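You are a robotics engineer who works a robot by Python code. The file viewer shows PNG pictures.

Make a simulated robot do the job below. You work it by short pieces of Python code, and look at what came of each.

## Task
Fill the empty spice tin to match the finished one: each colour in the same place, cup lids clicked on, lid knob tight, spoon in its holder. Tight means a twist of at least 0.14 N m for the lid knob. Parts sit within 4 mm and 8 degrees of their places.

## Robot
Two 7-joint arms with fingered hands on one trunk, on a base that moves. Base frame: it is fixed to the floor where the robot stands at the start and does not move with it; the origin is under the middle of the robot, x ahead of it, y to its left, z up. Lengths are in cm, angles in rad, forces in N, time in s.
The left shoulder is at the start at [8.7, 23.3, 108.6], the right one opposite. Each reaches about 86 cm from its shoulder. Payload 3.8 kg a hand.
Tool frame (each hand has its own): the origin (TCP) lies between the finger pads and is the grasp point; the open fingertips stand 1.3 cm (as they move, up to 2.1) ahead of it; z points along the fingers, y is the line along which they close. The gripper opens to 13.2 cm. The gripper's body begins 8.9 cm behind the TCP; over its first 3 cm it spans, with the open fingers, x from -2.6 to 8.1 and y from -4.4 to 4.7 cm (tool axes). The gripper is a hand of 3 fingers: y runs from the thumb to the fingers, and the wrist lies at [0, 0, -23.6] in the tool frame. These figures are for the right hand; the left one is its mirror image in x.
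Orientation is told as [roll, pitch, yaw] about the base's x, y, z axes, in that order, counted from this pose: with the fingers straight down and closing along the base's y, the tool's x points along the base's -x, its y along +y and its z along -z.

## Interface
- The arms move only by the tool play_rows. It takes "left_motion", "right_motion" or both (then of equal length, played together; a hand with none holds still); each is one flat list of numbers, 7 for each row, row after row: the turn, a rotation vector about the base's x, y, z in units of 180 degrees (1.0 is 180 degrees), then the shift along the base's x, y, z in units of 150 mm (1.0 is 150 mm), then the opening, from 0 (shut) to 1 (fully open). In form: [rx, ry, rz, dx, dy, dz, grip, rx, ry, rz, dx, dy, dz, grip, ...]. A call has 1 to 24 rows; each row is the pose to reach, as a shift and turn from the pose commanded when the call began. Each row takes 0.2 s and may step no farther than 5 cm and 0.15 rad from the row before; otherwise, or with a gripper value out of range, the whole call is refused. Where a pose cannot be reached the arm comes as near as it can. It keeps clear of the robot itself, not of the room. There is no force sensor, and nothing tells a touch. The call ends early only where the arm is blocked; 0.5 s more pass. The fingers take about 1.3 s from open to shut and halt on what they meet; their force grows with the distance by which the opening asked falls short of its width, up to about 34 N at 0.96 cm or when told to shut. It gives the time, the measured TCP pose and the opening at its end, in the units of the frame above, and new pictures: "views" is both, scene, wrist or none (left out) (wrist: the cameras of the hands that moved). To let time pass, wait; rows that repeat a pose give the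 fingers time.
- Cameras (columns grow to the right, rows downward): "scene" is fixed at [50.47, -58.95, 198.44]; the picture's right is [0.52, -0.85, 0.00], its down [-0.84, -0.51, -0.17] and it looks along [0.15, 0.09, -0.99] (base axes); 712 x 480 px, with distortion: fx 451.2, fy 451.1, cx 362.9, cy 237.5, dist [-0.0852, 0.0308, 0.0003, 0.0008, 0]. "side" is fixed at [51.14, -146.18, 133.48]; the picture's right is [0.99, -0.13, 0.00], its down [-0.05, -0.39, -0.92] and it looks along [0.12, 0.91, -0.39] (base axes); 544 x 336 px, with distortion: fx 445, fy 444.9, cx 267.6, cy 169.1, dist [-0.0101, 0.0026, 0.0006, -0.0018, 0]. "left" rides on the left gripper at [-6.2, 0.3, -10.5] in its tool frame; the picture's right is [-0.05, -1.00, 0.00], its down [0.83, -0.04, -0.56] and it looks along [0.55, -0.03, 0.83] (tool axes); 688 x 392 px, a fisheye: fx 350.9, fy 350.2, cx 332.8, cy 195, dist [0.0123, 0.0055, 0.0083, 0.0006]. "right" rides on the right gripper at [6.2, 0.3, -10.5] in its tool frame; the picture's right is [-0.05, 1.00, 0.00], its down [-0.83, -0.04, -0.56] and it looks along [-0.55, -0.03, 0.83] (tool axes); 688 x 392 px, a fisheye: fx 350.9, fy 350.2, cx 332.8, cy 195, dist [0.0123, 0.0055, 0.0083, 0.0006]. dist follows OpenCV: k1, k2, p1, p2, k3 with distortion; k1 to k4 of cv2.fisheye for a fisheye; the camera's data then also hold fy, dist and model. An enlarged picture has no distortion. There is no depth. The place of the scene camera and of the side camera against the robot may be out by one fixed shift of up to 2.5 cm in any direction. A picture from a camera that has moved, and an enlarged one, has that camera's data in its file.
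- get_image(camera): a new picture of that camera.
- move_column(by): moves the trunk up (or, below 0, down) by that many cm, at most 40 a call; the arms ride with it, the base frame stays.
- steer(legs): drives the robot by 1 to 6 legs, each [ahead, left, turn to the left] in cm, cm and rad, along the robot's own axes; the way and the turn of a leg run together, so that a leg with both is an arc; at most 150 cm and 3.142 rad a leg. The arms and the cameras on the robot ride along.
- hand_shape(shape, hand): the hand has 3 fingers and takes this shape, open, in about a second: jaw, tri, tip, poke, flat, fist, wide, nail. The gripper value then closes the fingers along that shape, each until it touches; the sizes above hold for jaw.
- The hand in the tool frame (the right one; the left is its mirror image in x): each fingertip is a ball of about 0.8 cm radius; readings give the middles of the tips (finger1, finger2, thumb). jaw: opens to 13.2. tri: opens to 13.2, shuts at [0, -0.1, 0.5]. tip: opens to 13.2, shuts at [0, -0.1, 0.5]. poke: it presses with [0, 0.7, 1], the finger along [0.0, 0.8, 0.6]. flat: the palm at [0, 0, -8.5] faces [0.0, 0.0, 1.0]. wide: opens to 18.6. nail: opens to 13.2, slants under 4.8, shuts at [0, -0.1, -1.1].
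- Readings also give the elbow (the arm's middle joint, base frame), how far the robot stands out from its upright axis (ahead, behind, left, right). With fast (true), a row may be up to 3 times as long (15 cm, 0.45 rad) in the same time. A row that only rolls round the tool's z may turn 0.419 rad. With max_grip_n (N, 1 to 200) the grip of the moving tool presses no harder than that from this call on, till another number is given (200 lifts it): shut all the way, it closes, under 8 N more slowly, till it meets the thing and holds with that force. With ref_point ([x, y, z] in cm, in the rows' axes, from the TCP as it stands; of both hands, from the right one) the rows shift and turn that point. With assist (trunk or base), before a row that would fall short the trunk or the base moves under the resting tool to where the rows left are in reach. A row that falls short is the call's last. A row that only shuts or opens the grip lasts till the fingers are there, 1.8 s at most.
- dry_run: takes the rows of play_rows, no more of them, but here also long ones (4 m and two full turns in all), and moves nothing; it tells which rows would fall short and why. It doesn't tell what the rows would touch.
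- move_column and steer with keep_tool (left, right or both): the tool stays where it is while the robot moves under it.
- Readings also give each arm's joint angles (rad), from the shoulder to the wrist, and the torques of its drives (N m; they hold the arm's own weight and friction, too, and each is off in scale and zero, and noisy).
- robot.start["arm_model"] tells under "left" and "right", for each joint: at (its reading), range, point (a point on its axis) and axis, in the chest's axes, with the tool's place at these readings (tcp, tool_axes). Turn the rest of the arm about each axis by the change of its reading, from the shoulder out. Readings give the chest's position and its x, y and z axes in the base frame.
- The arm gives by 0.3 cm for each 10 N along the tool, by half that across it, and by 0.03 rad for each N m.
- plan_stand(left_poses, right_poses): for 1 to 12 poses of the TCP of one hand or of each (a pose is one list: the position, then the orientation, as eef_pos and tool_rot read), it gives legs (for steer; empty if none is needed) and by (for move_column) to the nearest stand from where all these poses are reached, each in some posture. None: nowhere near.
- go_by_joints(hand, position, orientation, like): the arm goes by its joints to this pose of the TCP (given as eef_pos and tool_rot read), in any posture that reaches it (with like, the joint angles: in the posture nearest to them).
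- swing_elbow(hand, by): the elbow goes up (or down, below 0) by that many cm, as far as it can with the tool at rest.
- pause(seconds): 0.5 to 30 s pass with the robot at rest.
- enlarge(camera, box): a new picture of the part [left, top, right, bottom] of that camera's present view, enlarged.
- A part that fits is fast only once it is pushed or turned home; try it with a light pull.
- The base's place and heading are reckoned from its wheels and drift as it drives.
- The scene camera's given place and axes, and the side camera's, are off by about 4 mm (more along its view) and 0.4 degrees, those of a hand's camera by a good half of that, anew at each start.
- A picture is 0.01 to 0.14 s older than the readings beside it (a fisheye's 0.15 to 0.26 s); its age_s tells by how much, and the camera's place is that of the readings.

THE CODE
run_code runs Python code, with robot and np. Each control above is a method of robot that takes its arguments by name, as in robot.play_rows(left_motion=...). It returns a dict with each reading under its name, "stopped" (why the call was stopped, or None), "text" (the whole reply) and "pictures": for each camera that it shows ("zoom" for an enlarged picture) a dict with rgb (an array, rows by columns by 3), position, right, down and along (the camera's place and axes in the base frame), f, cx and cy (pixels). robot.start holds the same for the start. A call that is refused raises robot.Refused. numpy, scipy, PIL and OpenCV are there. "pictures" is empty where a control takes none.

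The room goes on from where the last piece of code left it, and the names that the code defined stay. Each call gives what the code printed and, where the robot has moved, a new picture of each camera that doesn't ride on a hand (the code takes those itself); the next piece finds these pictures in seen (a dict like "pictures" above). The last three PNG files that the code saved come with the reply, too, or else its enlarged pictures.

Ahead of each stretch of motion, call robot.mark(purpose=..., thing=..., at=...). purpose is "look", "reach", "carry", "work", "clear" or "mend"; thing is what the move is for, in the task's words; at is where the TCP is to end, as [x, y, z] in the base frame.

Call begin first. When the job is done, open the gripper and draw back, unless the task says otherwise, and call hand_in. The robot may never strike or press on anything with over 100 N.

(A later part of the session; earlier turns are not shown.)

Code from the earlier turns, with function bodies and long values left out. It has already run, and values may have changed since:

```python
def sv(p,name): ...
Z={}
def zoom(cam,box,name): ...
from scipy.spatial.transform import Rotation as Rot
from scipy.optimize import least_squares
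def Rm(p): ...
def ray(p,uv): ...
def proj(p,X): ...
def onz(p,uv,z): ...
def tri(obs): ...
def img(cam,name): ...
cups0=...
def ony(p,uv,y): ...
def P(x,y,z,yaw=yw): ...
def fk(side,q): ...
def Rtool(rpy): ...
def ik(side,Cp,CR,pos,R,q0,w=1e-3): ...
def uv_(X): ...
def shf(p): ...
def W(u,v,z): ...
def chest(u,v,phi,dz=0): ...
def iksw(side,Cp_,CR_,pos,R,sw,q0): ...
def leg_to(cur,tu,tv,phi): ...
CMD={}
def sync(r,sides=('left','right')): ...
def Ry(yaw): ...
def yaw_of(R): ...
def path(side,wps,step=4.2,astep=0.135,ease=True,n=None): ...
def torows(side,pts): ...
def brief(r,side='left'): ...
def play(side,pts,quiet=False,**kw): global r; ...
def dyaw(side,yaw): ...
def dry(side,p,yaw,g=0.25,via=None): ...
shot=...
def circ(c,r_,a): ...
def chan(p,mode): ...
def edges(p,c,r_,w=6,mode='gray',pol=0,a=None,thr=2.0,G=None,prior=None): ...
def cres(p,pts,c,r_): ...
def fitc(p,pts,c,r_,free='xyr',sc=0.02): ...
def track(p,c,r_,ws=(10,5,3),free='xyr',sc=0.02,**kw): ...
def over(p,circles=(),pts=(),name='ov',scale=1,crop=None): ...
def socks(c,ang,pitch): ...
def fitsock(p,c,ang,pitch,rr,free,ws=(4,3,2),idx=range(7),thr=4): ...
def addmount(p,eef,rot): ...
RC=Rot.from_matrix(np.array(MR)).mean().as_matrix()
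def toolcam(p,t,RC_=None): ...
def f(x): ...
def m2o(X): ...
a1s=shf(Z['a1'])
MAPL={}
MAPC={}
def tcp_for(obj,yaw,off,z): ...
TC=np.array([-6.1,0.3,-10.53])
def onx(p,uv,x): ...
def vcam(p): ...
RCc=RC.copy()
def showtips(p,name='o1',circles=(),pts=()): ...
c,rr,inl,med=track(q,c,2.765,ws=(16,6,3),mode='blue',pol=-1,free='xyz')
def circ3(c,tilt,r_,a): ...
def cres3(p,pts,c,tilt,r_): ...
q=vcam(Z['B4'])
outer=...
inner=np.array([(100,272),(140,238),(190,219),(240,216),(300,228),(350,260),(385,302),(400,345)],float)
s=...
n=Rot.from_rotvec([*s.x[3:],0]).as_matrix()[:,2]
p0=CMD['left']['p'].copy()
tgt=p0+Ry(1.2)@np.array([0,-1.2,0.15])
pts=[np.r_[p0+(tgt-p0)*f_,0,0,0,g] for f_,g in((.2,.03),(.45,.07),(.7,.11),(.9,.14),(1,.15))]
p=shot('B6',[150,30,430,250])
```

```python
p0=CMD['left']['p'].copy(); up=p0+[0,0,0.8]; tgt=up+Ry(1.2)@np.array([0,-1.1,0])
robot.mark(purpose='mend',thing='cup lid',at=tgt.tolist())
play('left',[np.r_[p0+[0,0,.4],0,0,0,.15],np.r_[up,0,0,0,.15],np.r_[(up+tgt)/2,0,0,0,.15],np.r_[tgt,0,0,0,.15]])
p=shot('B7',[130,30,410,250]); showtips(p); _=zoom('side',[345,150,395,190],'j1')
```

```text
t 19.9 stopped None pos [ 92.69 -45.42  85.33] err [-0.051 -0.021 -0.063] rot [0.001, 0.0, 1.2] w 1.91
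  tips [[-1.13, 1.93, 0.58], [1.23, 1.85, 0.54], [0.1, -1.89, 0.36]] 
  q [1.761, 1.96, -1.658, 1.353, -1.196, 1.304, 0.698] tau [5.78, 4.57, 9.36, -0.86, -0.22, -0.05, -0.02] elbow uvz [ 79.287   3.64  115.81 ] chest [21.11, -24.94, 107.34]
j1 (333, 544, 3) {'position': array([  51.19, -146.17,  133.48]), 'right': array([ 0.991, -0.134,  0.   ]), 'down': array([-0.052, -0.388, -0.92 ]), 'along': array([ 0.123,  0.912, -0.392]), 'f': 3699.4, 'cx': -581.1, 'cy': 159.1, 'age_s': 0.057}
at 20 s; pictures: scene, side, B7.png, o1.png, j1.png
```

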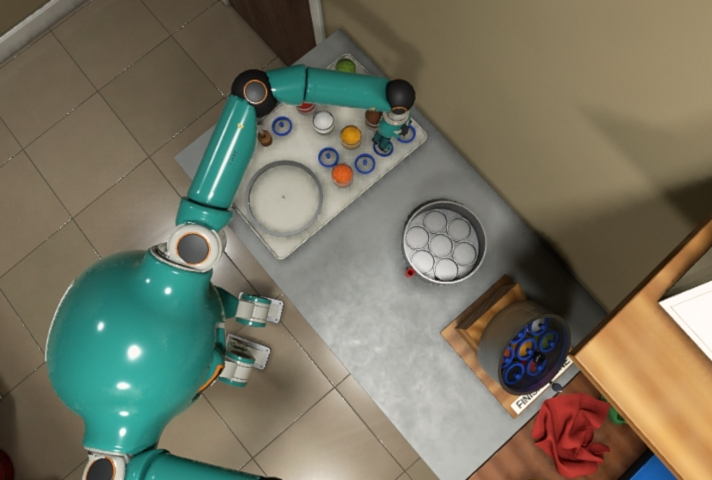

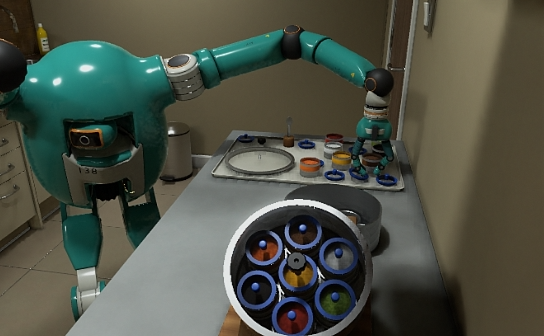

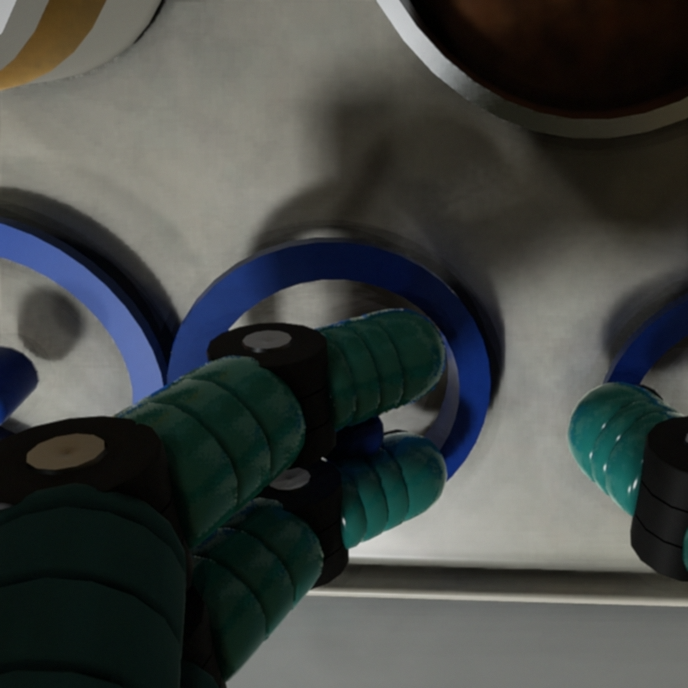

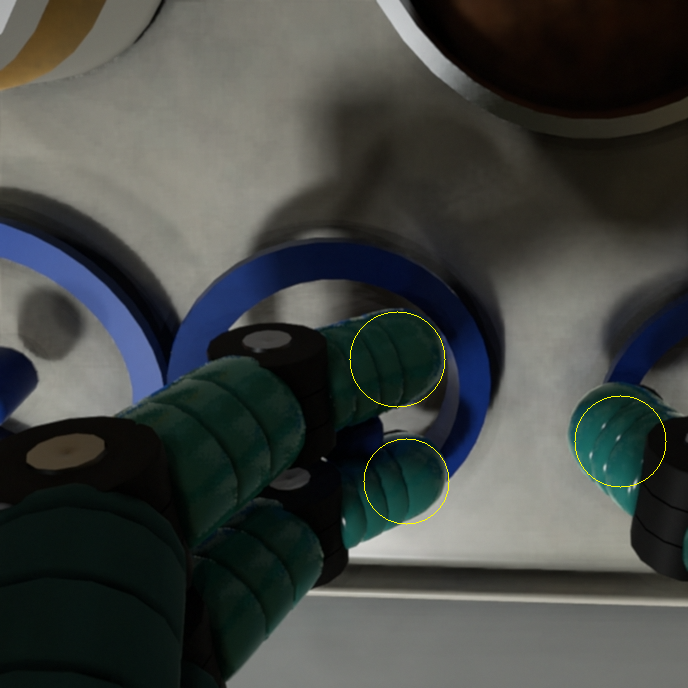

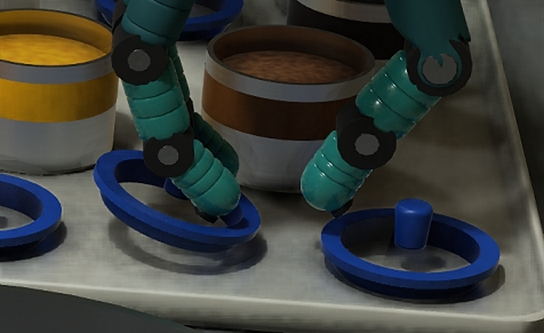

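```python
p0=CMD['left']['p'].copy(); tgt=p0+Ry(1.2)@np.array([0,0.5,0]); tgt[2]=84.05
robot.mark(purpose='mend',thing='cup lid',at=tgt.tolist())
play('left',[np.r_[p0+(tgt-p0)*np.array([a_,a_,b_]),0,0,0,.15] for a_,b_ in((0,.35),(.25,.6),(.6,.8),(1,1))])
p=shot('B8',[130,30,410,250]); _=zoom('side',[345,150,395,190],'j1')
```

```text
t 21.5 stopped None pos [ 92.16 -45.14  84.57] err [-0.115  0.078  0.52 ] rot [-0.002, -0.003, 1.203] w 2.06
  tips [[-1.22, 1.44, 0.39], [1.15, 1.5, 0.31], [0.1, -1.89, 0.36]] 
  q [1.744, 1.965, -1.663, 1.382, -1.196, 1.272, 0.716] tau [3.79, 1.87, 6.35, 1.23, 0.16, -0.51, 0.1] elbow uvz [ 79.234   3.833 115.83 ] chest [21.12, -24.93, 107.24]
j1 (333, 544, 3) {'position': array([  51.19, -146.17,  133.48]), 'right': array([ 0.991, -0.134,  0.   ]), 'down': array([-0.052, -0.388, -0.92 ]), 'along': array([ 0.123,  0.912, -0.392]), 'f': 3699.4, 'cx': -581.1, 'cy': 159.1, 'age_s': 0.076}
at 22 s; pictures: scene, side, B8.png, j1.png
```

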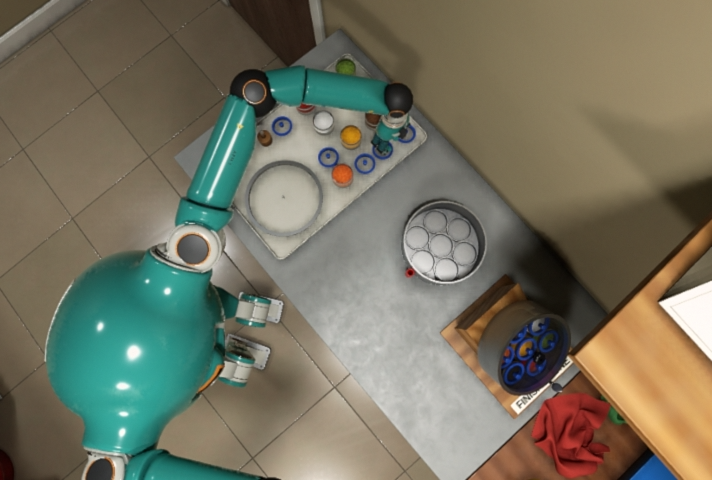

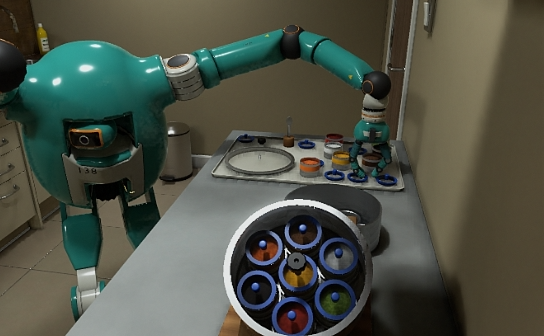

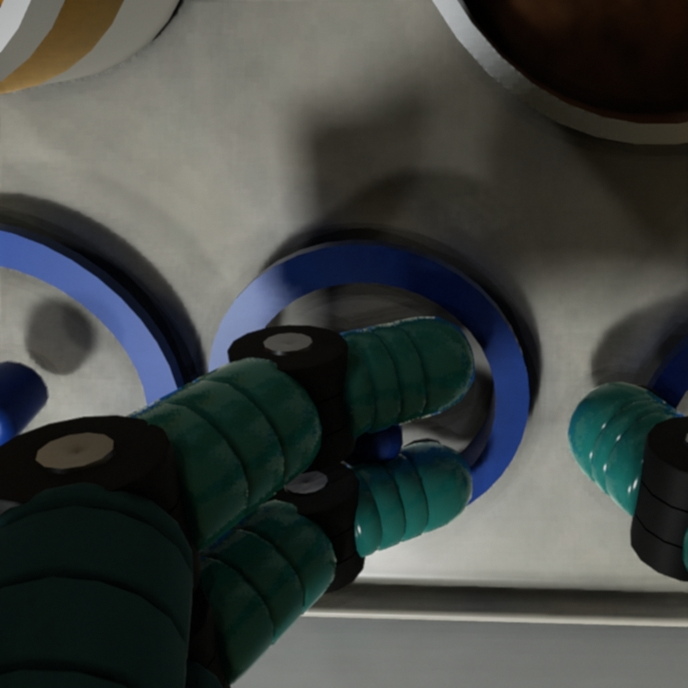

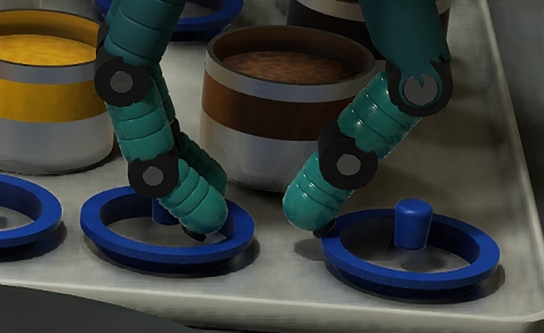

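```python
p0=CMD['left']['p'].copy(); Y=Ry(1.2)@np.array([0,1,0]); 
a_=p0-0.25*Y+[0,0,.5]; b_=p0-0.55*Y+[0,0,1.0]; c_=p0-0.9*Y+[0,0,2.0]; d_=p0-0.3*Y+[0,0,3.8]; e_=p0+1.8*Y+[0,0,5.4]
robot.mark(purpose='mend',thing='cup lid',at=e_.tolist())
play('left',[np.r_[x,0,0,0,.15] for x in (a_,b_,c_,d_,e_)])
p=shot('B9',[200,10,420,230]); _=zoom('side',[335,130,405,190],'j1')
```

```text
t 23.3 stopped None pos [ 90.7  -44.3   89.49] err [0.102 0.266 0.04 ] rot [-0.002, -0.003, 1.203] w 1.98
  tips [[-1.18, 1.83, 0.52], [1.19, 1.87, 0.6], [0.1, -1.89, 0.36]] 
  q [1.789, 2.047, -1.552, 1.464, -1.241, 1.414, 0.771] tau [5.74, 3.0, 8.61, -0.99, -0.06, -0.03, -0.01] elbow uvz [ 77.594   5.924 117.12 ] chest [21.24, -24.98, 107.19]
j1 (333, 544, 3) {'position': array([  51.19, -146.17,  133.48]), 'right': array([ 0.991, -0.134,  0.   ]), 'down': array([-0.052, -0.388, -0.92 ]), 'along': array([ 0.123,  0.912, -0.392]), 'f': 2464.6, 'cx': -296.3, 'cy': 217.0, 'age_s': 0.109}
at 23 s; pictures: scene, side, B9.png, j1.png
```

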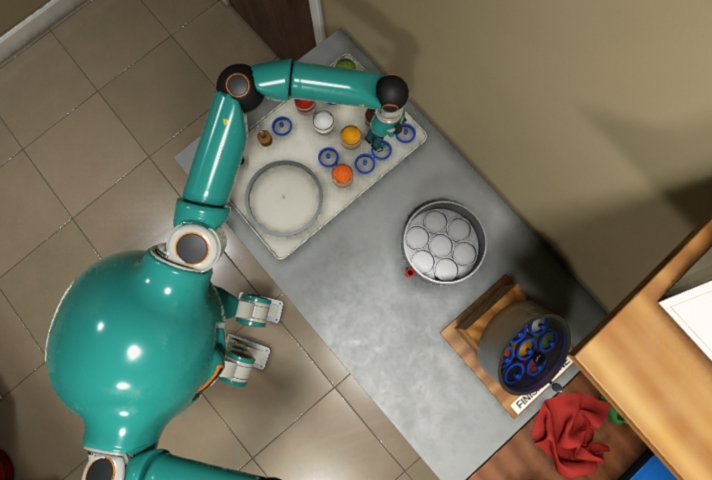

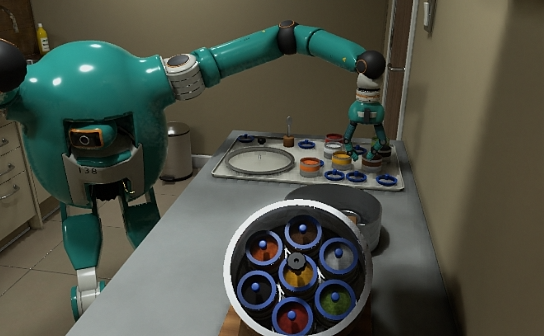

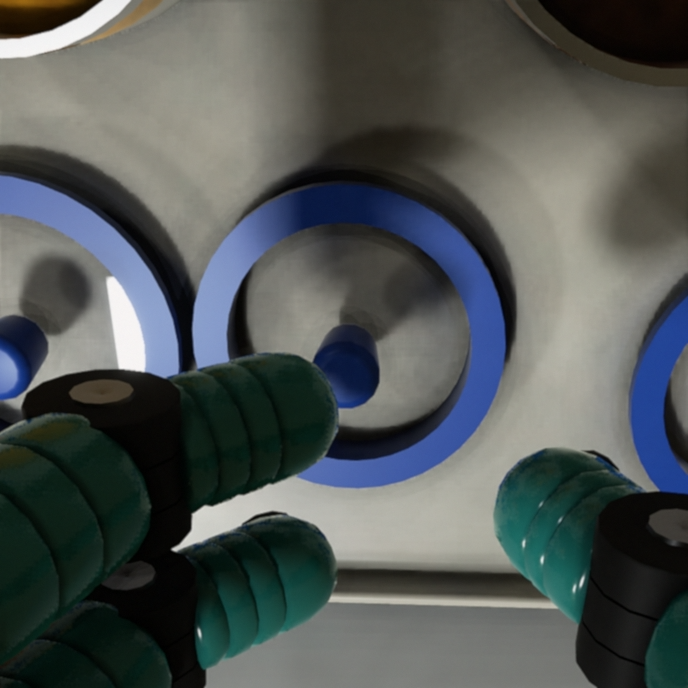

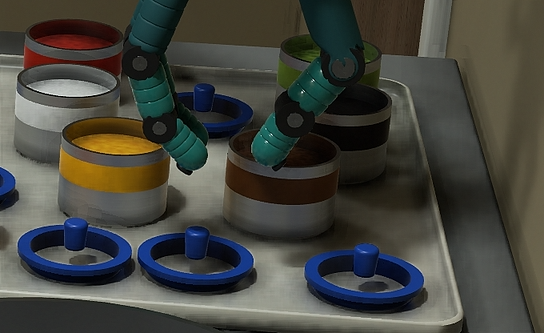

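```python
r=robot.hand_shape(shape='tip',hand='left'); CMD['left']['g']=1.0; print(r['text'])
p=shot('C0'); _=zoom('side',[320,90,420,190],'j1')
```

```text
time_s: 24.2
left_eef_pos: [90.63, -44.45, 89.59]
left_tool_rot: [0.001, -0.001, 1.2]
left_gripper_width: 13.12
left_shape: tip
left_fingertips: [[-1.23, 7.35, 0.59], [1.22, 7.2, 0.59], [-0.05, -7.36, 0.47]]
left_joint angles: [1.789, 2.044, -1.552, 1.464, -1.239, 1.415, 0.771]
left_joint torques: [4.99, 3.66, 9.6, 0.67, -0.2, -0.05, 0.11]
left_elbow: [75.54, -18.74, 116.85]
right_eef_pos: [-14.22, -63.09, 106.42]
right_tool_rot: [-0.001, 0.001, -1.342]
right_gripper_width: 13.18
right_shape: jaw
right_fingertips: [[1.19, 7.35, 0.57], [-1.17, 7.43, 0.52], [-0.03, -7.43, 0.37]]
right_joint angles: [2.353, 0.202, 1.323, 2.016, 1.073, 1.927, -0.295]
right_joint torques: [11.72, 3.16, -5.19, -2.16, 0.1, 0.14, 0.02]
right_elbow: [13.57, -62.24, 118.42]
trunk travel left (down, up): [-37.4, 10.8]
robot x, y, heading: [20.28, -21.22, -1.344]
stands out: [45.9, 28.0, 70.8, 51.6]
chest position: [21.25, -24.99, 107.19]
chest axes: [[0.2021, -0.8687, -0.4522], [0.974, 0.2266, 0.0], [0.1024, -0.4405, 0.8919]]
j1 (333, 544, 3) {'position': array([  51.19, -146.17,  133.48]), 'right': array([ 0.991, -0.134,  0.   ]), 'down': array([-0.052, -0.388, -0.92 ]), 'along': array([ 0.123,  0.912, -0.392]), 'f': 1476.7, 'cx': -68.8, 'cy': 263.4, 'age_s': 0.075}
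at 24 s; pictures: scene, side, C0.png, j1.png
```

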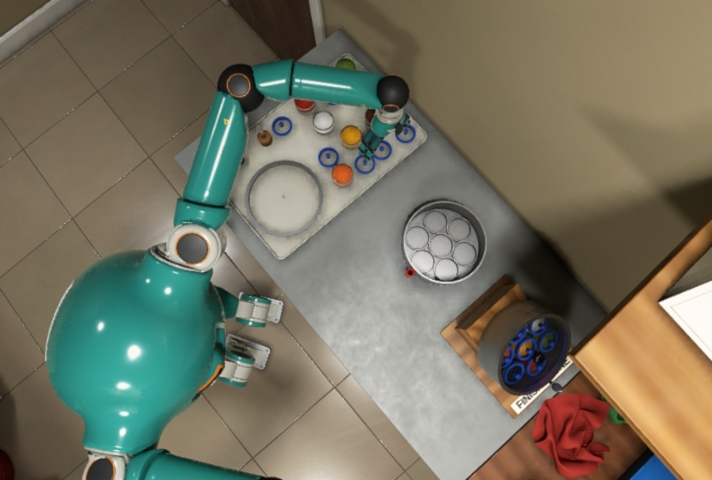

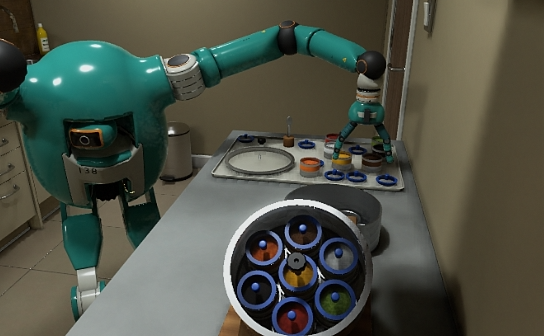

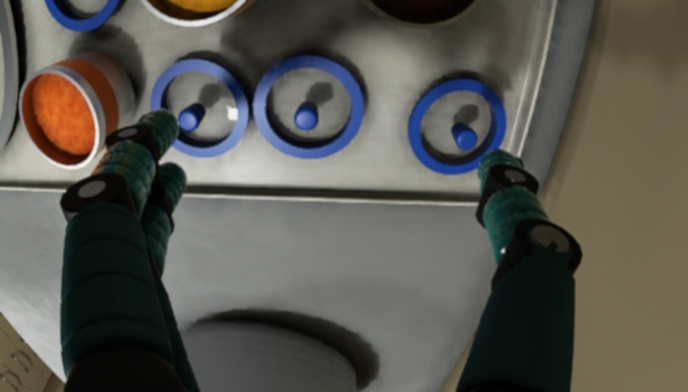

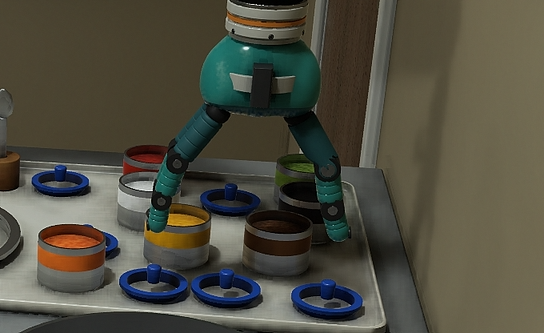

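```python
def ecam(p,wc=0.35):
    """camera placed by the readings (TCP and camera reading fused) and the calibrated mount"""
    q=dict(p); Rt=Rot.from_matrix([Rtool(p['rot']),Rm(p).T@RC]).mean().as_matrix()
    e=(1-wc)*p['eef']+wc*(p['position']-Rt@TN)
    q['position']=e+Rt@TC; q['right'],q['down'],q['along']=RCc@Rt.T; q['Rt']=Rt; q['e']=e; return q
TN=np.array([-6.17,0.28,-10.52])
def lidfit(p,c0,ws=(16,6,3),free='xyz'):
    q=ecam(p); c,rr,inl,med=track(q,c0,2.765,ws=ws,mode='blue',pol=-1,free=free); return c,q,inl,med
p=shot('C1',[140,10,520,250])
for k,uv in (('L4',(200,107)),('L5',(309,106)),('L6',(458,124))):
    c,q,inl,med=lidfit(p,onz(ecam(Z['C0']),uv,83.45),ws=(8,4,2)); print(k,c,med,len(inl)); MAPL[k+'o']=c
tgt=tcp_for(MAPL['L5o'],1.2,(0,0.3),86.6)
robot.mark(purpose='reach',thing='cup lid',at=tcp_for(MAPL['L5o'],1.2,(0,0.3),84.85).tolist())
p0=CMD['left']['p'].copy()
play('left',[np.r_[p0+(tgt-p0)*f_,0,0,0,g] for f_,g in((.05,.8),(.1,.6),(.2,.4),(.35,.2),(.55,.12),(.75,.12),(.9,.12),(1,.12))])
p=shot('C2',[230,40,450,260]); c,q,inl,med=lidfit(p,MAPL['L5o']); print(c,med,len(inl),'tool',q['Rt'].T@(c-q['e'])); showtips(p)
```

```text
L4 [ 84.155 -41.923  83.609] 0.017160857869952473 107
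L5 [ 89.559 -43.871  83.616] 0.011737707737180525 111
L6 [ 96.735 -47.196  83.598] 0.009645334967835817 114
t 26.3 stopped None pos [ 89.83 -43.87  86.62] err [-0.008  0.11   0.02 ] rot [0.001, -0.001, 1.2] w 1.85
  tips [[-1.2, 1.7, 0.48], [1.27, 1.61, 0.49], [-0.06, -2.12, 0.51]] 
  q [1.742, 2.058, -1.595, 1.527, -1.227, 1.316, 0.789] tau [4.87, 3.59, 9.44, -0.51, -0.02, -0.07, -0.05] elbow uvz [ 77.807   6.331 116.97 ] chest [21.25, -24.98, 107.19]
[ 89.551 -43.968  83.407] 0.0044339519512215375 96 tool [0.189 0.238 3.181]
at 26 s; pictures: scene, side, C1.png, C2.png, o1.png
```

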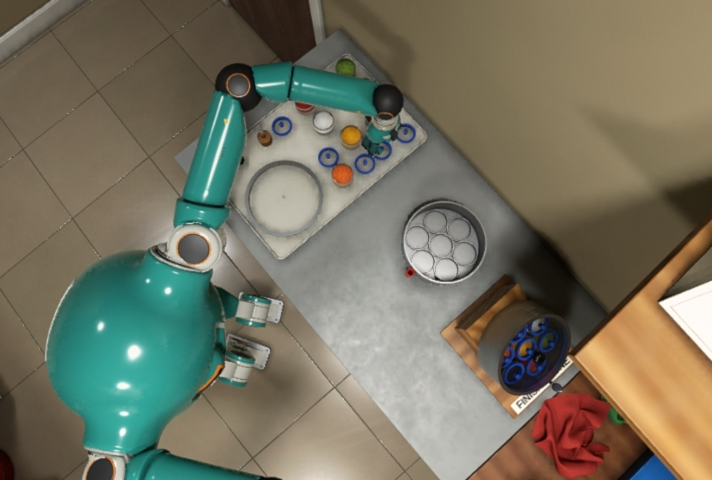

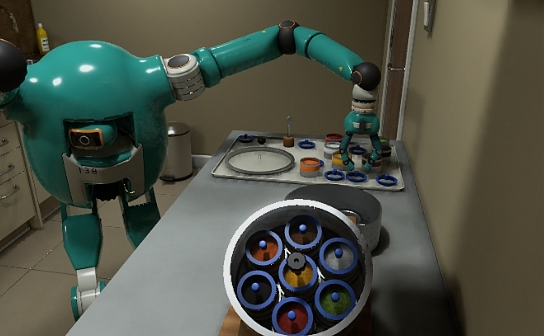

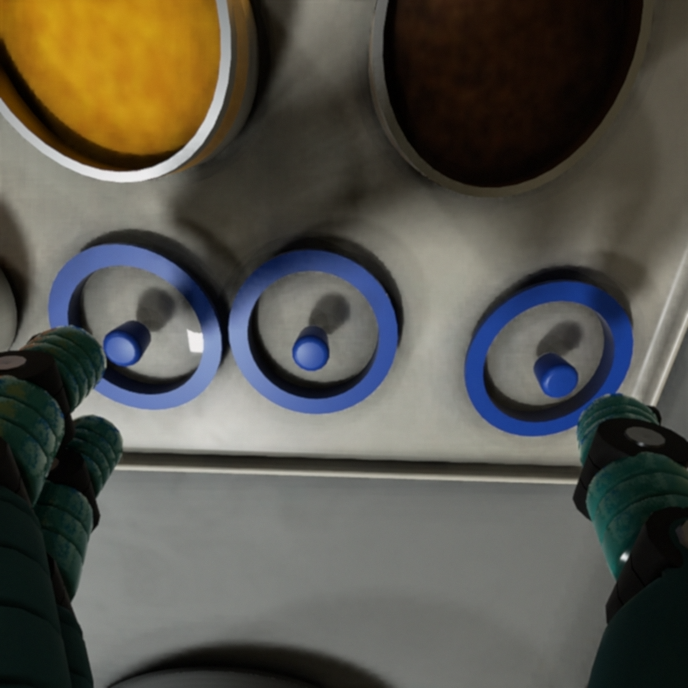

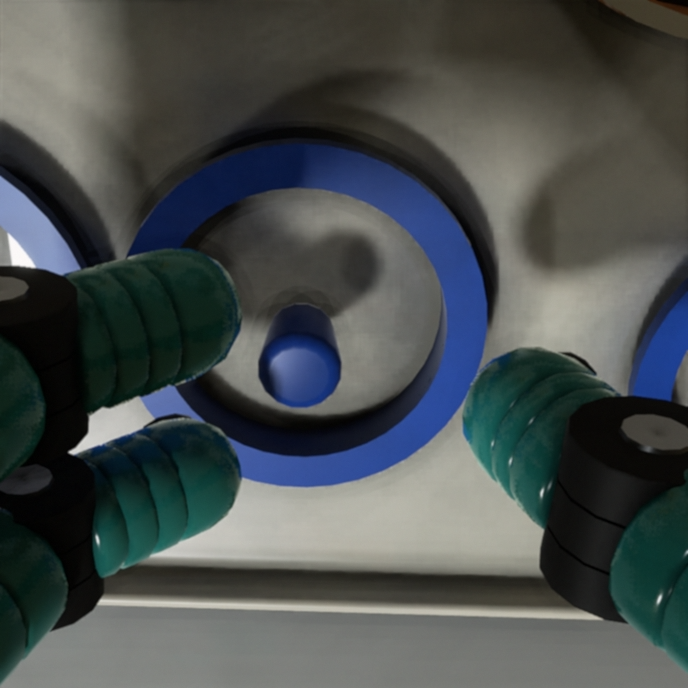

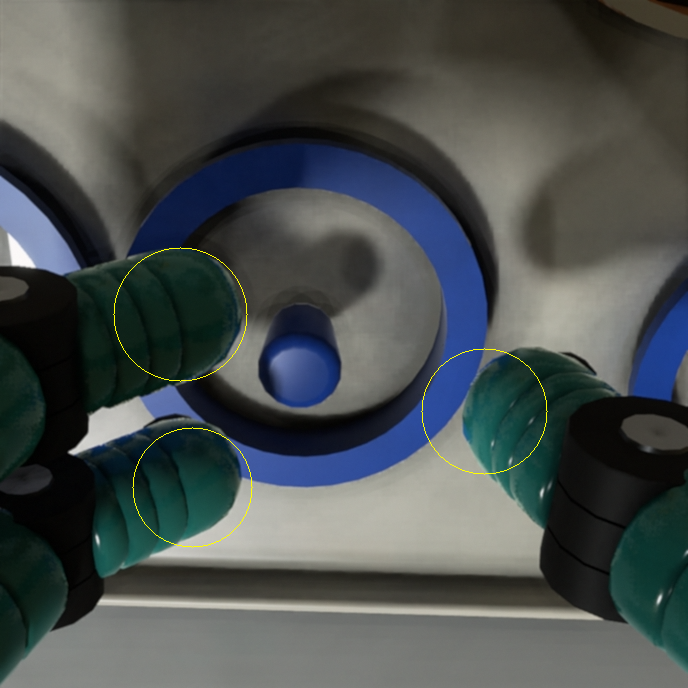

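```python
tgt=tcp_for(c,1.2,(0.03,0.3),84.66)-[0,0.08,0]
pts=path('left',[(tgt,None,0.12)],step=0.8)
play('left',pts)
p=shot('C3',[230,40,450,260]); c,q,inl,med=lidfit(p,c); print(c,med,len(inl),'tool',q['Rt'].T@(c-q['e'])); showtips(p)
_=zoom('side',[345,150,395,190],'j1')
```

```text
t 27.5 stopped None pos [ 89.92 -44.11  84.87] err [0.079 0.019 0.21 ] rot [0.0, -0.003, 1.203] w 1.53
  tips [[-1.17, 1.45, 0.51], [1.27, 1.61, 0.49], [0.0, -1.67, 0.41]] 
  q [1.714, 2.037, -1.621, 1.527, -1.22, 1.257, 0.791] tau [4.39, 3.55, 8.76, -0.13, -0.14, -0.28, 0.08] elbow uvz [ 77.898   5.898 116.51 ] chest [21.24, -24.97, 107.19]
[ 89.619 -44.059  83.411] 0.008248502850567885 92 tool [0.092 0.284 1.416]
j1 (333, 544, 3) {'position': array([  51.19, -146.17,  133.48]), 'right': array([ 0.991, -0.134,  0.   ]), 'down': array([-0.052, -0.388, -0.92 ]), 'along': array([ 0.123,  0.912, -0.392]), 'f': 3699.4, 'cx': -581.1, 'cy': 159.1, 'age_s': 0.057}
at 27 s; pictures: scene, side, C3.png, o1.png, j1.png
```

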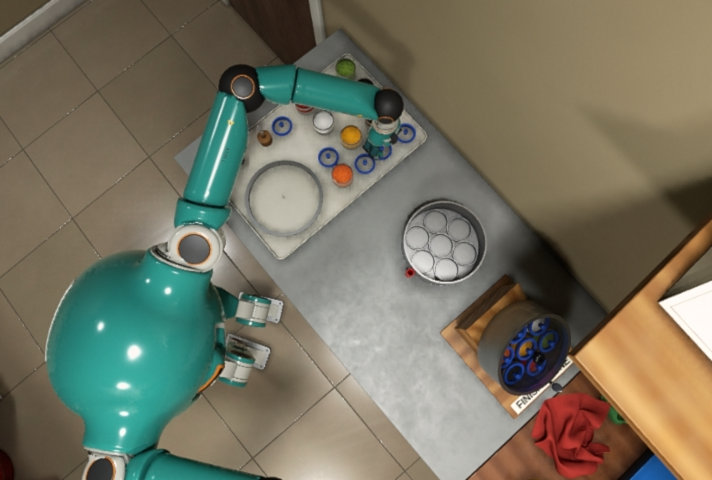

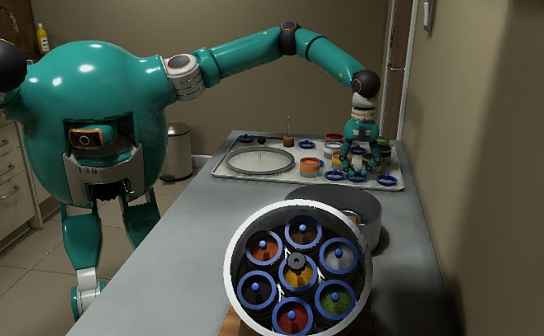

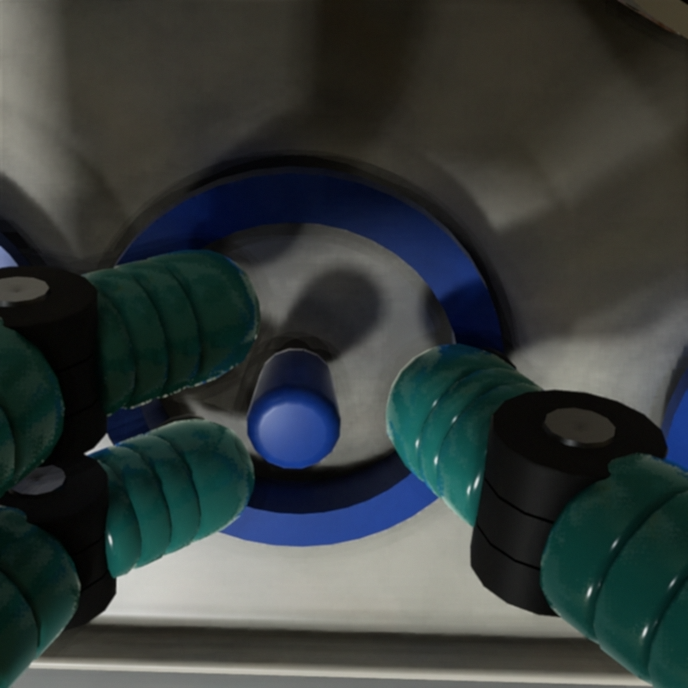

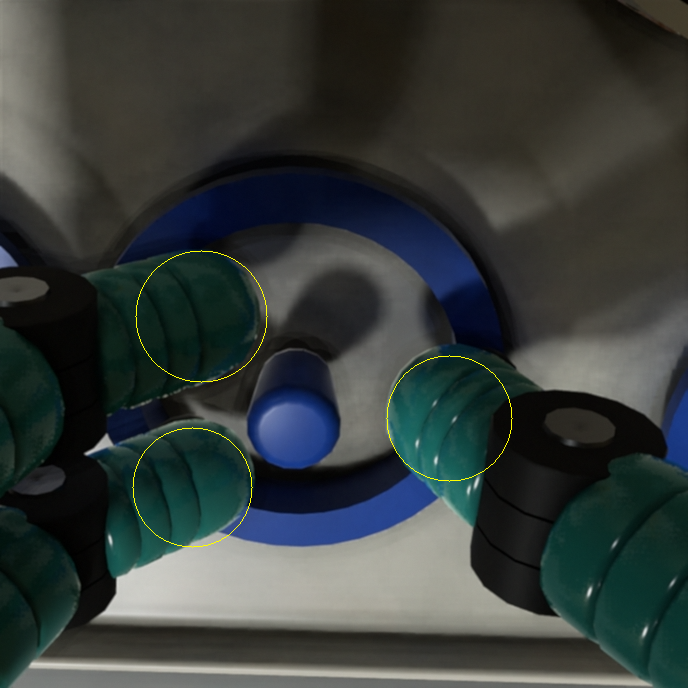

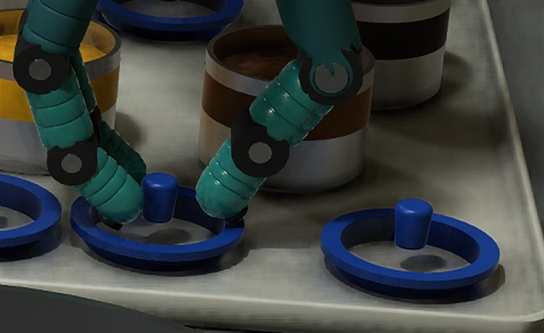

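```python
p0=CMD['left']['p'].copy()
play('left',[np.r_[p0,0,0,0,0.0]],max_grip_n=5)
p=shot('C4',[230,40,450,260]); c,q,inl,med=lidfit(p,c); print(c,med,len(inl),'tool',q['Rt'].T@(c-q['e'])); showtips(p,circles=[],pts=[inl])
_=zoom('side',[345,150,395,190],'j1')
```

```text
t 28.6 stopped None pos [ 89.9  -44.14  84.86] err [ 0.059 -0.011  0.2  ] rot [0.0, -0.002, 1.201] w 0.04
  tips [[-1.2, 0.69, 0.5], [1.19, 1.1, 0.5], [0.02, -0.85, 0.5]] 
  q [1.714, 2.037, -1.621, 1.527, -1.22, 1.257, 0.791] tau [4.47, 3.74, 8.42, -0.89, -0.05, -0.19, 0.11] elbow uvz [ 78.258   5.796 116.58 ] chest [21.24, -24.98, 107.19]
[ 89.495 -43.901  83.427] 0.0038032883791774275 73 tool [-0.045  0.447  1.392]
j1 (333, 544, 3) {'position': array([  51.19, -146.17,  133.48]), 'right': array([ 0.991, -0.134,  0.   ]), 'down': array([-0.052, -0.388, -0.92 ]), 'along': array([ 0.123,  0.912, -0.392]), 'f': 3699.4, 'cx': -581.1, 'cy': 159.1, 'age_s': 0.09}
at 29 s; pictures: scene, side, C4.png, o1.png, j1.png
```

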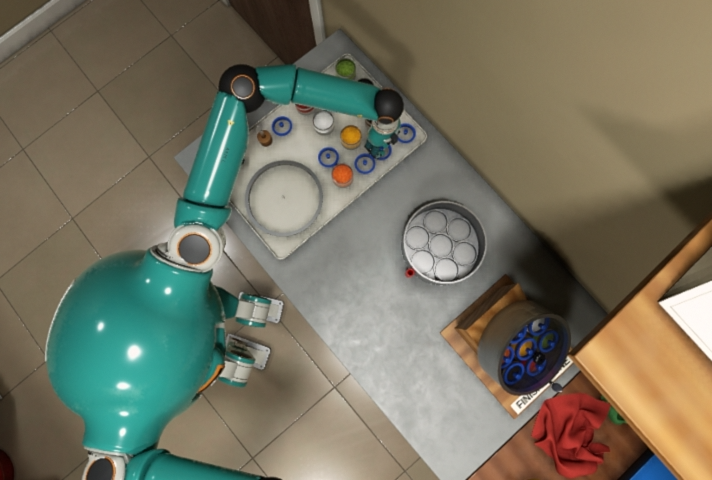

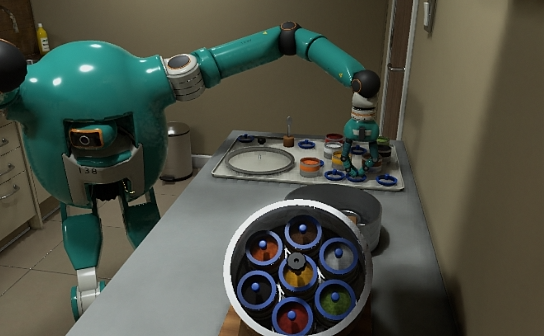

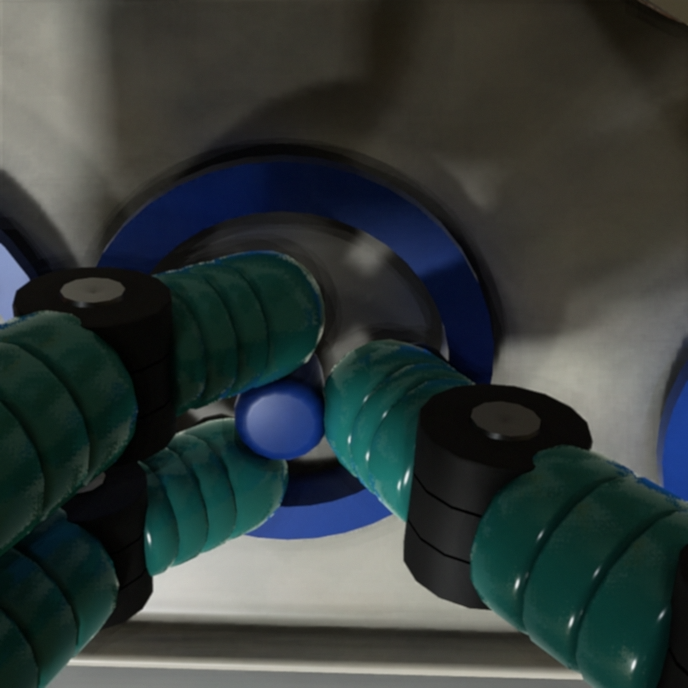

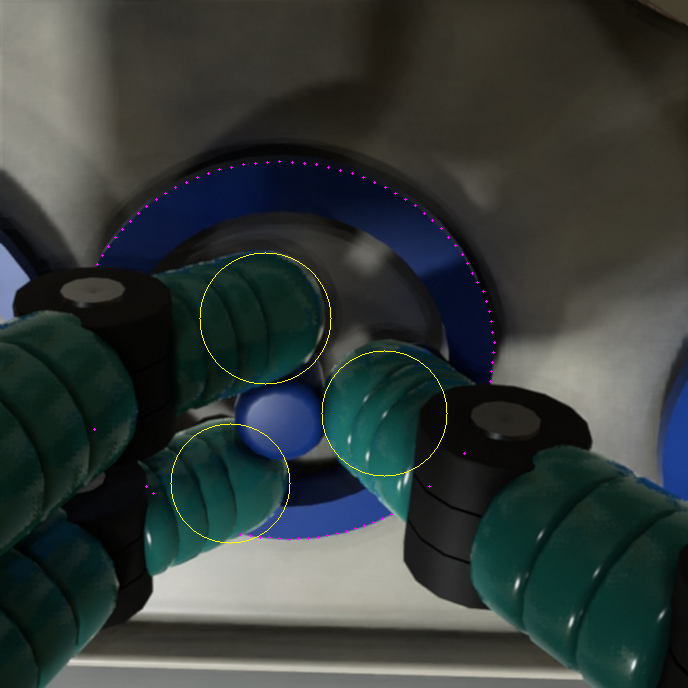

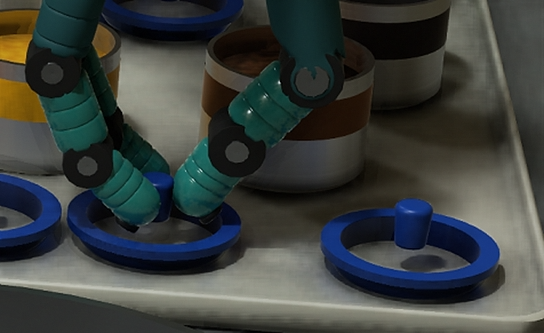

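```python
TC=np.array([-6.02,0.3,-10.53])
for k in cups0:
    c_,r_,inl,med=track(a1s,MAPC[k],2.72,ws=(3,2),mode='gray',pol=0,free='xyr'); print(k,c_,round(r_,3),round(med,3),len(inl))
q=ecam(Z['C1'])
P_=np.array([(5,118),(40,155),(80,176),(125,182),(170,170),(205,135),(226,85),(232,30)],float)
cy_,r_,inl,med=fitc(q,P_,m2o(MAPC['yellow']),2.72,'xyz',sc=.1); print(cy_,med)
P_=np.array([(371,10),(370,70),(388,135),(430,180),(490,196),(560,172),(620,110),(650,30)],float)
cb_,r_,inl,med=fitc(q,P_,m2o(MAPC['brown']),2.72,'xyz',sc=.1); print(cb_,med)
cup=m2o(MAPC['yellow'])+[0.05,0.05,0]
p0=CMD['left']['p'].copy(); hov=tcp_for(cup,1.2,(0.05,0.45),89.6)
robot.mark(purpose='carry',thing='cup lid',at=[hov[0],hov[1],88.0])
v1=p0+[0,0,1.5]; v2=p0+0.3*(hov-p0); v2[2]=89.0; v3=p0+0.7*(hov-p0); v3[2]=89.9
pts=path('left',[(v1,None,None),(v2,None,None),(v3,None,None),(hov,None,None)],step=2.0); print(len(pts))
play('left',pts)
p=shot('C5',[220,10,460,250]); _=zoom('side',[320,130,375,175],'j1')
```

```text
green [104.134 -20.184  86.3  ] 2.739 0.027 87
black [101.794 -27.531  86.3  ] 2.581 0.019 101
brown [ 96.406 -34.273  86.3  ] 2.657 0.026 94
yellow [ 88.388 -31.602  86.3  ] 2.779 0.017 112
white [ 88.279 -23.096  86.3  ] 2.69 0.024 88
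red [ 90.521 -15.823  86.3  ] 2.744 0.014 99
orange [ 78.292 -35.224  86.3  ] 2.76 0.019 91
[ 88.244 -35.623  87.068] 0.030125409653282587
[ 95.848 -38.422  87.091] 0.014028452152418547
7
t 30.4 stopped None pos [ 88.63 -35.55  89.71] err [-0.039  0.005  0.11 ] rot [0.0, -0.002, 1.201] w 0.06
  tips [[-1.12, 0.64, 0.53], [1.12, 0.86, 0.53], [-0.04, -0.81, 0.44]] 
  q [1.761, 2.313, -1.602, 1.702, -1.223, 1.353, 0.716] tau [1.47, 2.91, 9.46, -1.11, 0.0, -0.13, 0.04] elbow uvz [ 72.569  12.583 118.66 ] chest [21.1, -24.95, 107.24]
j1 (333, 544, 3) {'position': array([  51.19, -146.17,  133.48]), 'right': array([ 0.991, -0.134,  0.   ]), 'down': array([-0.052, -0.388, -0.92 ]), 'along': array([ 0.123,  0.912, -0.392]), 'f': 3286.1, 'cx': -319.1, 'cy': 289.4, 'age_s': 0.072}
at 30 s; pictures: scene, side, C5.png, j1.png
```

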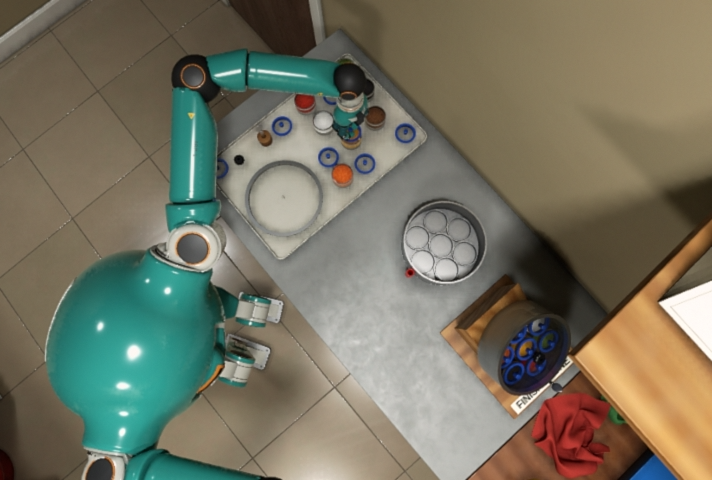

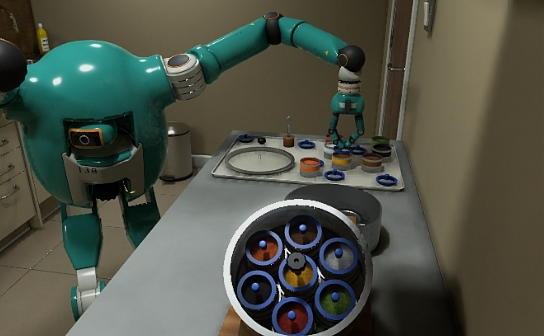

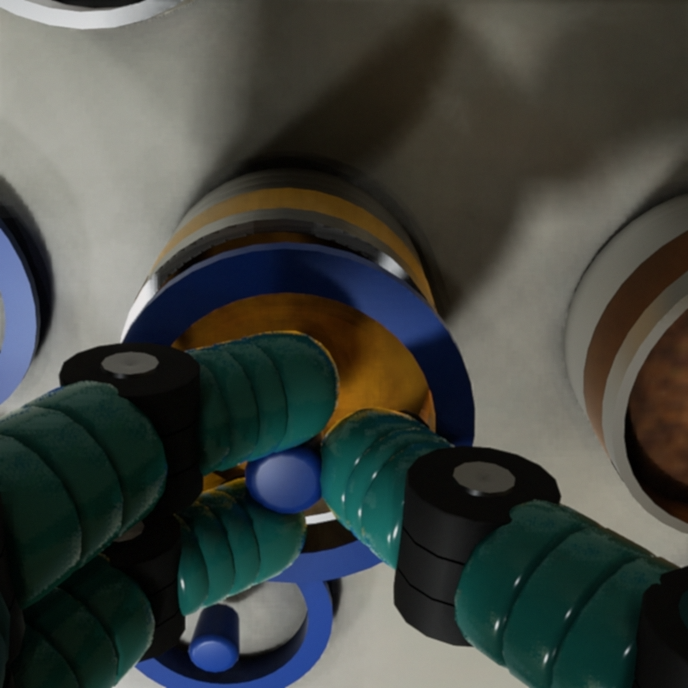

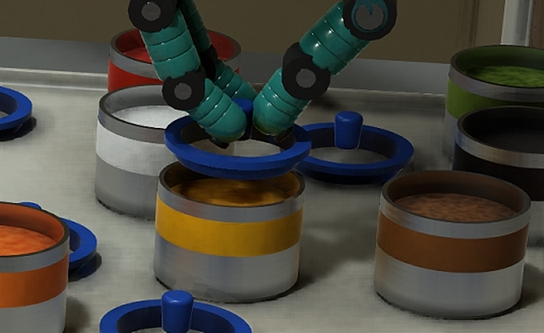

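```python
p=shot('C6',[400,20,620,240]); p=shot('C7',[255,55,395,195]); _=zoom('side',[328,140,358,174],'j1')
def ycam(p): return p
```

```text
j1 (333, 544, 3) {'position': array([  51.19, -146.17,  133.48]), 'right': array([ 0.991, -0.134,  0.   ]), 'down': array([-0.052, -0.388, -0.92 ]), 'along': array([ 0.123,  0.912, -0.392]), 'f': 4354.9, 'cx': -466.8, 'cy': 285.0, 'age_s': 0.072}
at 30 s; pictures: C6.png, C7.png, j1.png
```

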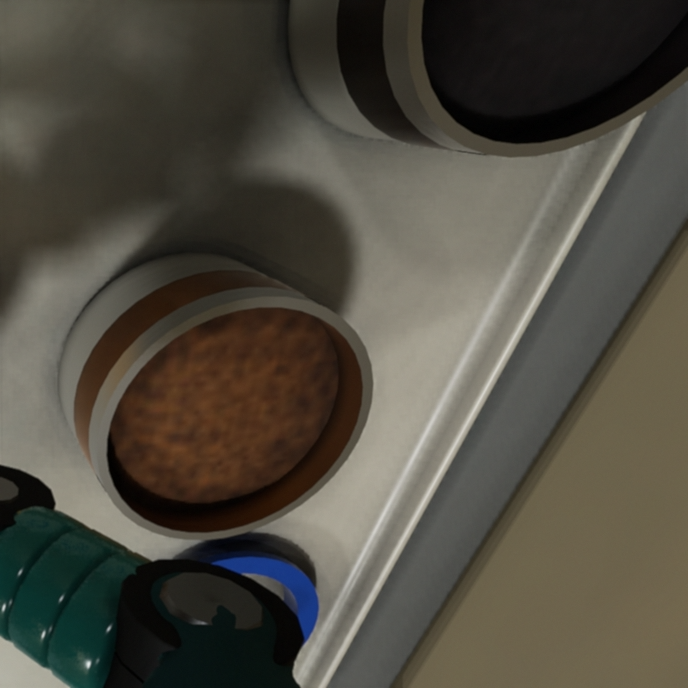

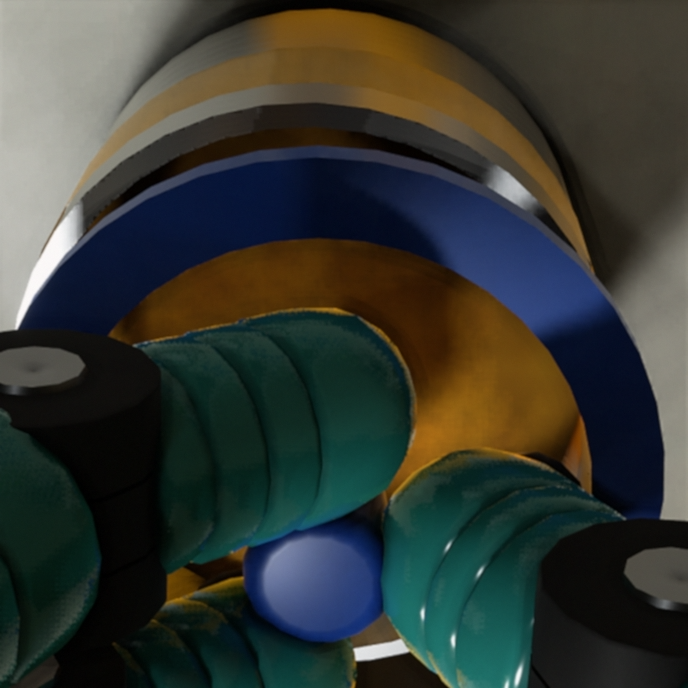

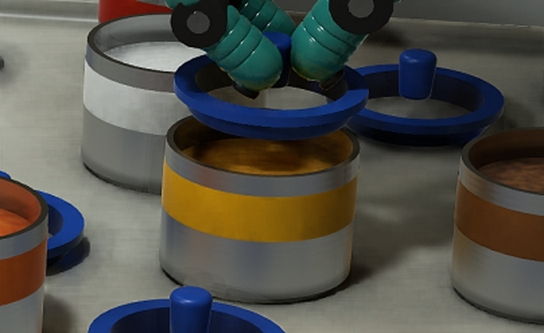

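```python
RL=2.76
q=ecam(Z['C6'])
P_=np.array([(372,385),(345,322),(280,296),(200,311),(140,362),(107,440),(125,510),(190,539),(270,520),(345,455)],float)
cb,_,_,_=fitc(q,P_,cb_,RL,'xyz',sc=.3); cb,_,inl,med=track(q,cb,RL,ws=(5,3),free='xyz'); print('rim',cb,med,len(inl))
_,ri,inl2,med=track(q,cb,2.5,ws=(5,3),free='r',mode='gray',pol=1); print('inner',ri,med)
for nm,P_ in dict(bandtop=[(90,440),(100,390),(130,345),(180,303),(240,287)],bandbot=[(74,410),(85,365),(120,318),(165,285),(215,270)],base=[(60,375),(70,335),(100,293),(140,264),(185,253)]).items():
    c_,_,_,med=fitc(q,np.array(P_,float),cb,RL,'z',sc=.3); print(nm,c_[2]-cb[2],med)
over(q,[(cb,RL),(cb,ri)],[inl],'o1')
q=ecam(Z['C7'])
cl,q,inl,med=lidfit(Z['C7'],q['e']+q['Rt']@[0.05,0.45,1.4],ws=(12,5,3)); print('lid',cl,med,len(inl),'tool',q['Rt'].T@(cl-q['e']))
P_=np.array([(20,310),(45,250),(82,197),(130,150),(200,118),(270,105),(330,103),(400,115),(470,145),(530,190),(575,245)],float)
cy,_,_,med=fitc(q,P_,[88.3,-35.5,cb[2]],RL,'xy',sc=.1); print('yellow',cy,med,'diff',cy-cl)
_=over(q,[(cy,RL),(cl,RL)],[inl],'o2')
```

```text
rim [ 96.219 -38.547  86.116] 0.020069752440298405 87
inner 2.5573448347236005 0.024022974704572597
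bandtop -1.0002068451119186 0.03664189502566195
bandbot -2.3324592924133896 0.0476726317084335
base -4.156848129680753 0.020205902261239306
lid [ 88.215 -35.406  88.365] 0.003860317612650377 54 tool [0.036 0.454 1.328]
yellow [ 87.998 -35.459  86.116] 0.023870664802499775 diff [-0.217 -0.053 -2.249]
at 30 s; pictures: o1.png, o2.png
```

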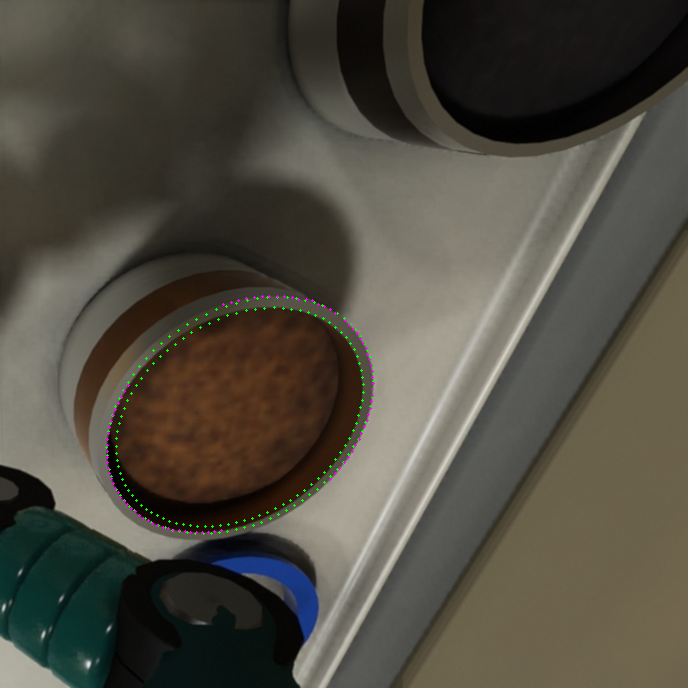

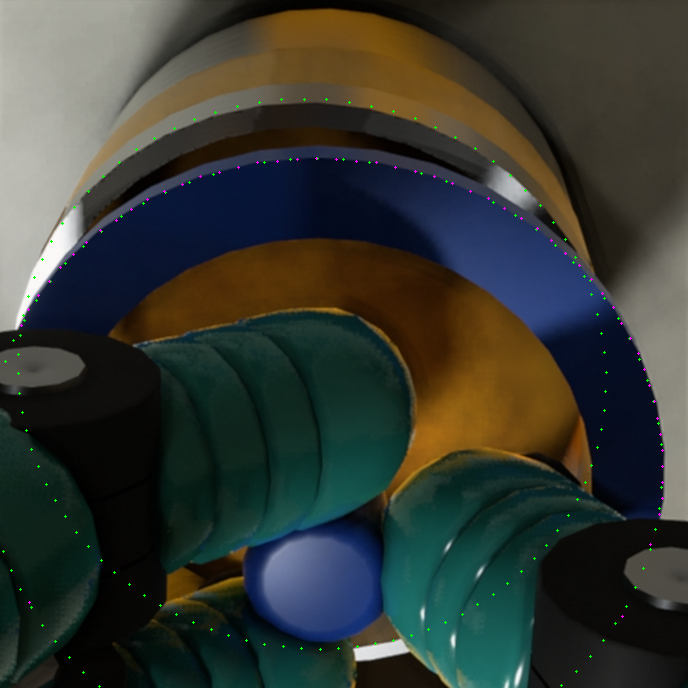

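```python
q6=ecam(Z['C6']); q1=ecam(Z['C1'])
I6=np.array([(363,388),(338,328),(280,307),(200,320),(140,368),(108,438),(128,503),(190,532),(268,513),(338,452)],float)
c_,_,_,_=fitc(q6,I6,cb,2.5,'xyz',sc=.3); c6,_,in6,med=track(q6,c_,2.5,ws=(4,2),free='xyz',pol=1); print('inner6',c6,med,len(in6))
o6=edges(q6,c6,2.76,w=3,thr=1.5); _,ro,o6,med=fitc(q6,o6,c6,2.76,'r'); print(ro,med,len(o6))
I1=np.array([(386,15),(384,70),(400,130),(440,173),(495,187),(560,162),(612,105),(641,25)],float)
c_,_,_,_=fitc(q1,I1,cb,2.5,'xyz',sc=.3); c1_,_,in1,med=track(q1,c_,2.5,ws=(4,2),free='xyz',pol=1); print('inner1',c1_,med,len(in1))
o1=edges(q1,c1_,2.76,w=3,thr=1.5); _,ro,o1,med=fitc(q1,o1,c1_,2.76,'r'); print(ro,med,len(o1))
for nm,P_ in dict(bandtop=[(90,440),(100,390),(130,345),(180,303),(240,287)],bandbot=[(74,410),(85,365),(120,318),(165,285),(215,270)],base=[(60,375),(70,335),(100,293),(140,264),(185,253)]).items():
    c_,_,_,med=fitc(q6,np.array(P_,float),c6,RL,'z',sc=.3); print(nm,c_[2]-c6[2],med)
over(q6,[(c6,RL)],[in6,o6],'o1',2,[40,230,400,560]); _=over(q1,[(c1_,RL)],[in1,o1],'o2',2,[340,0,688,220])
```

```text
inner6 [ 95.792 -38.097  86.918] 0.004273402044688623 120
2.7032154206641468 0.0036004034096481785 68
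inner1 [ 95.9   -38.481  86.967] 0.0048027617968768865 69
2.720416314790867 0.021524676297874912 24
bandtop -0.5200566462910388 0.019789978723914192
bandbot -1.7567445186901978 0.013883870635579942
base -3.4242506358043983 0.020194678932618615
at 30 s; pictures: o1.png, o2.png
```

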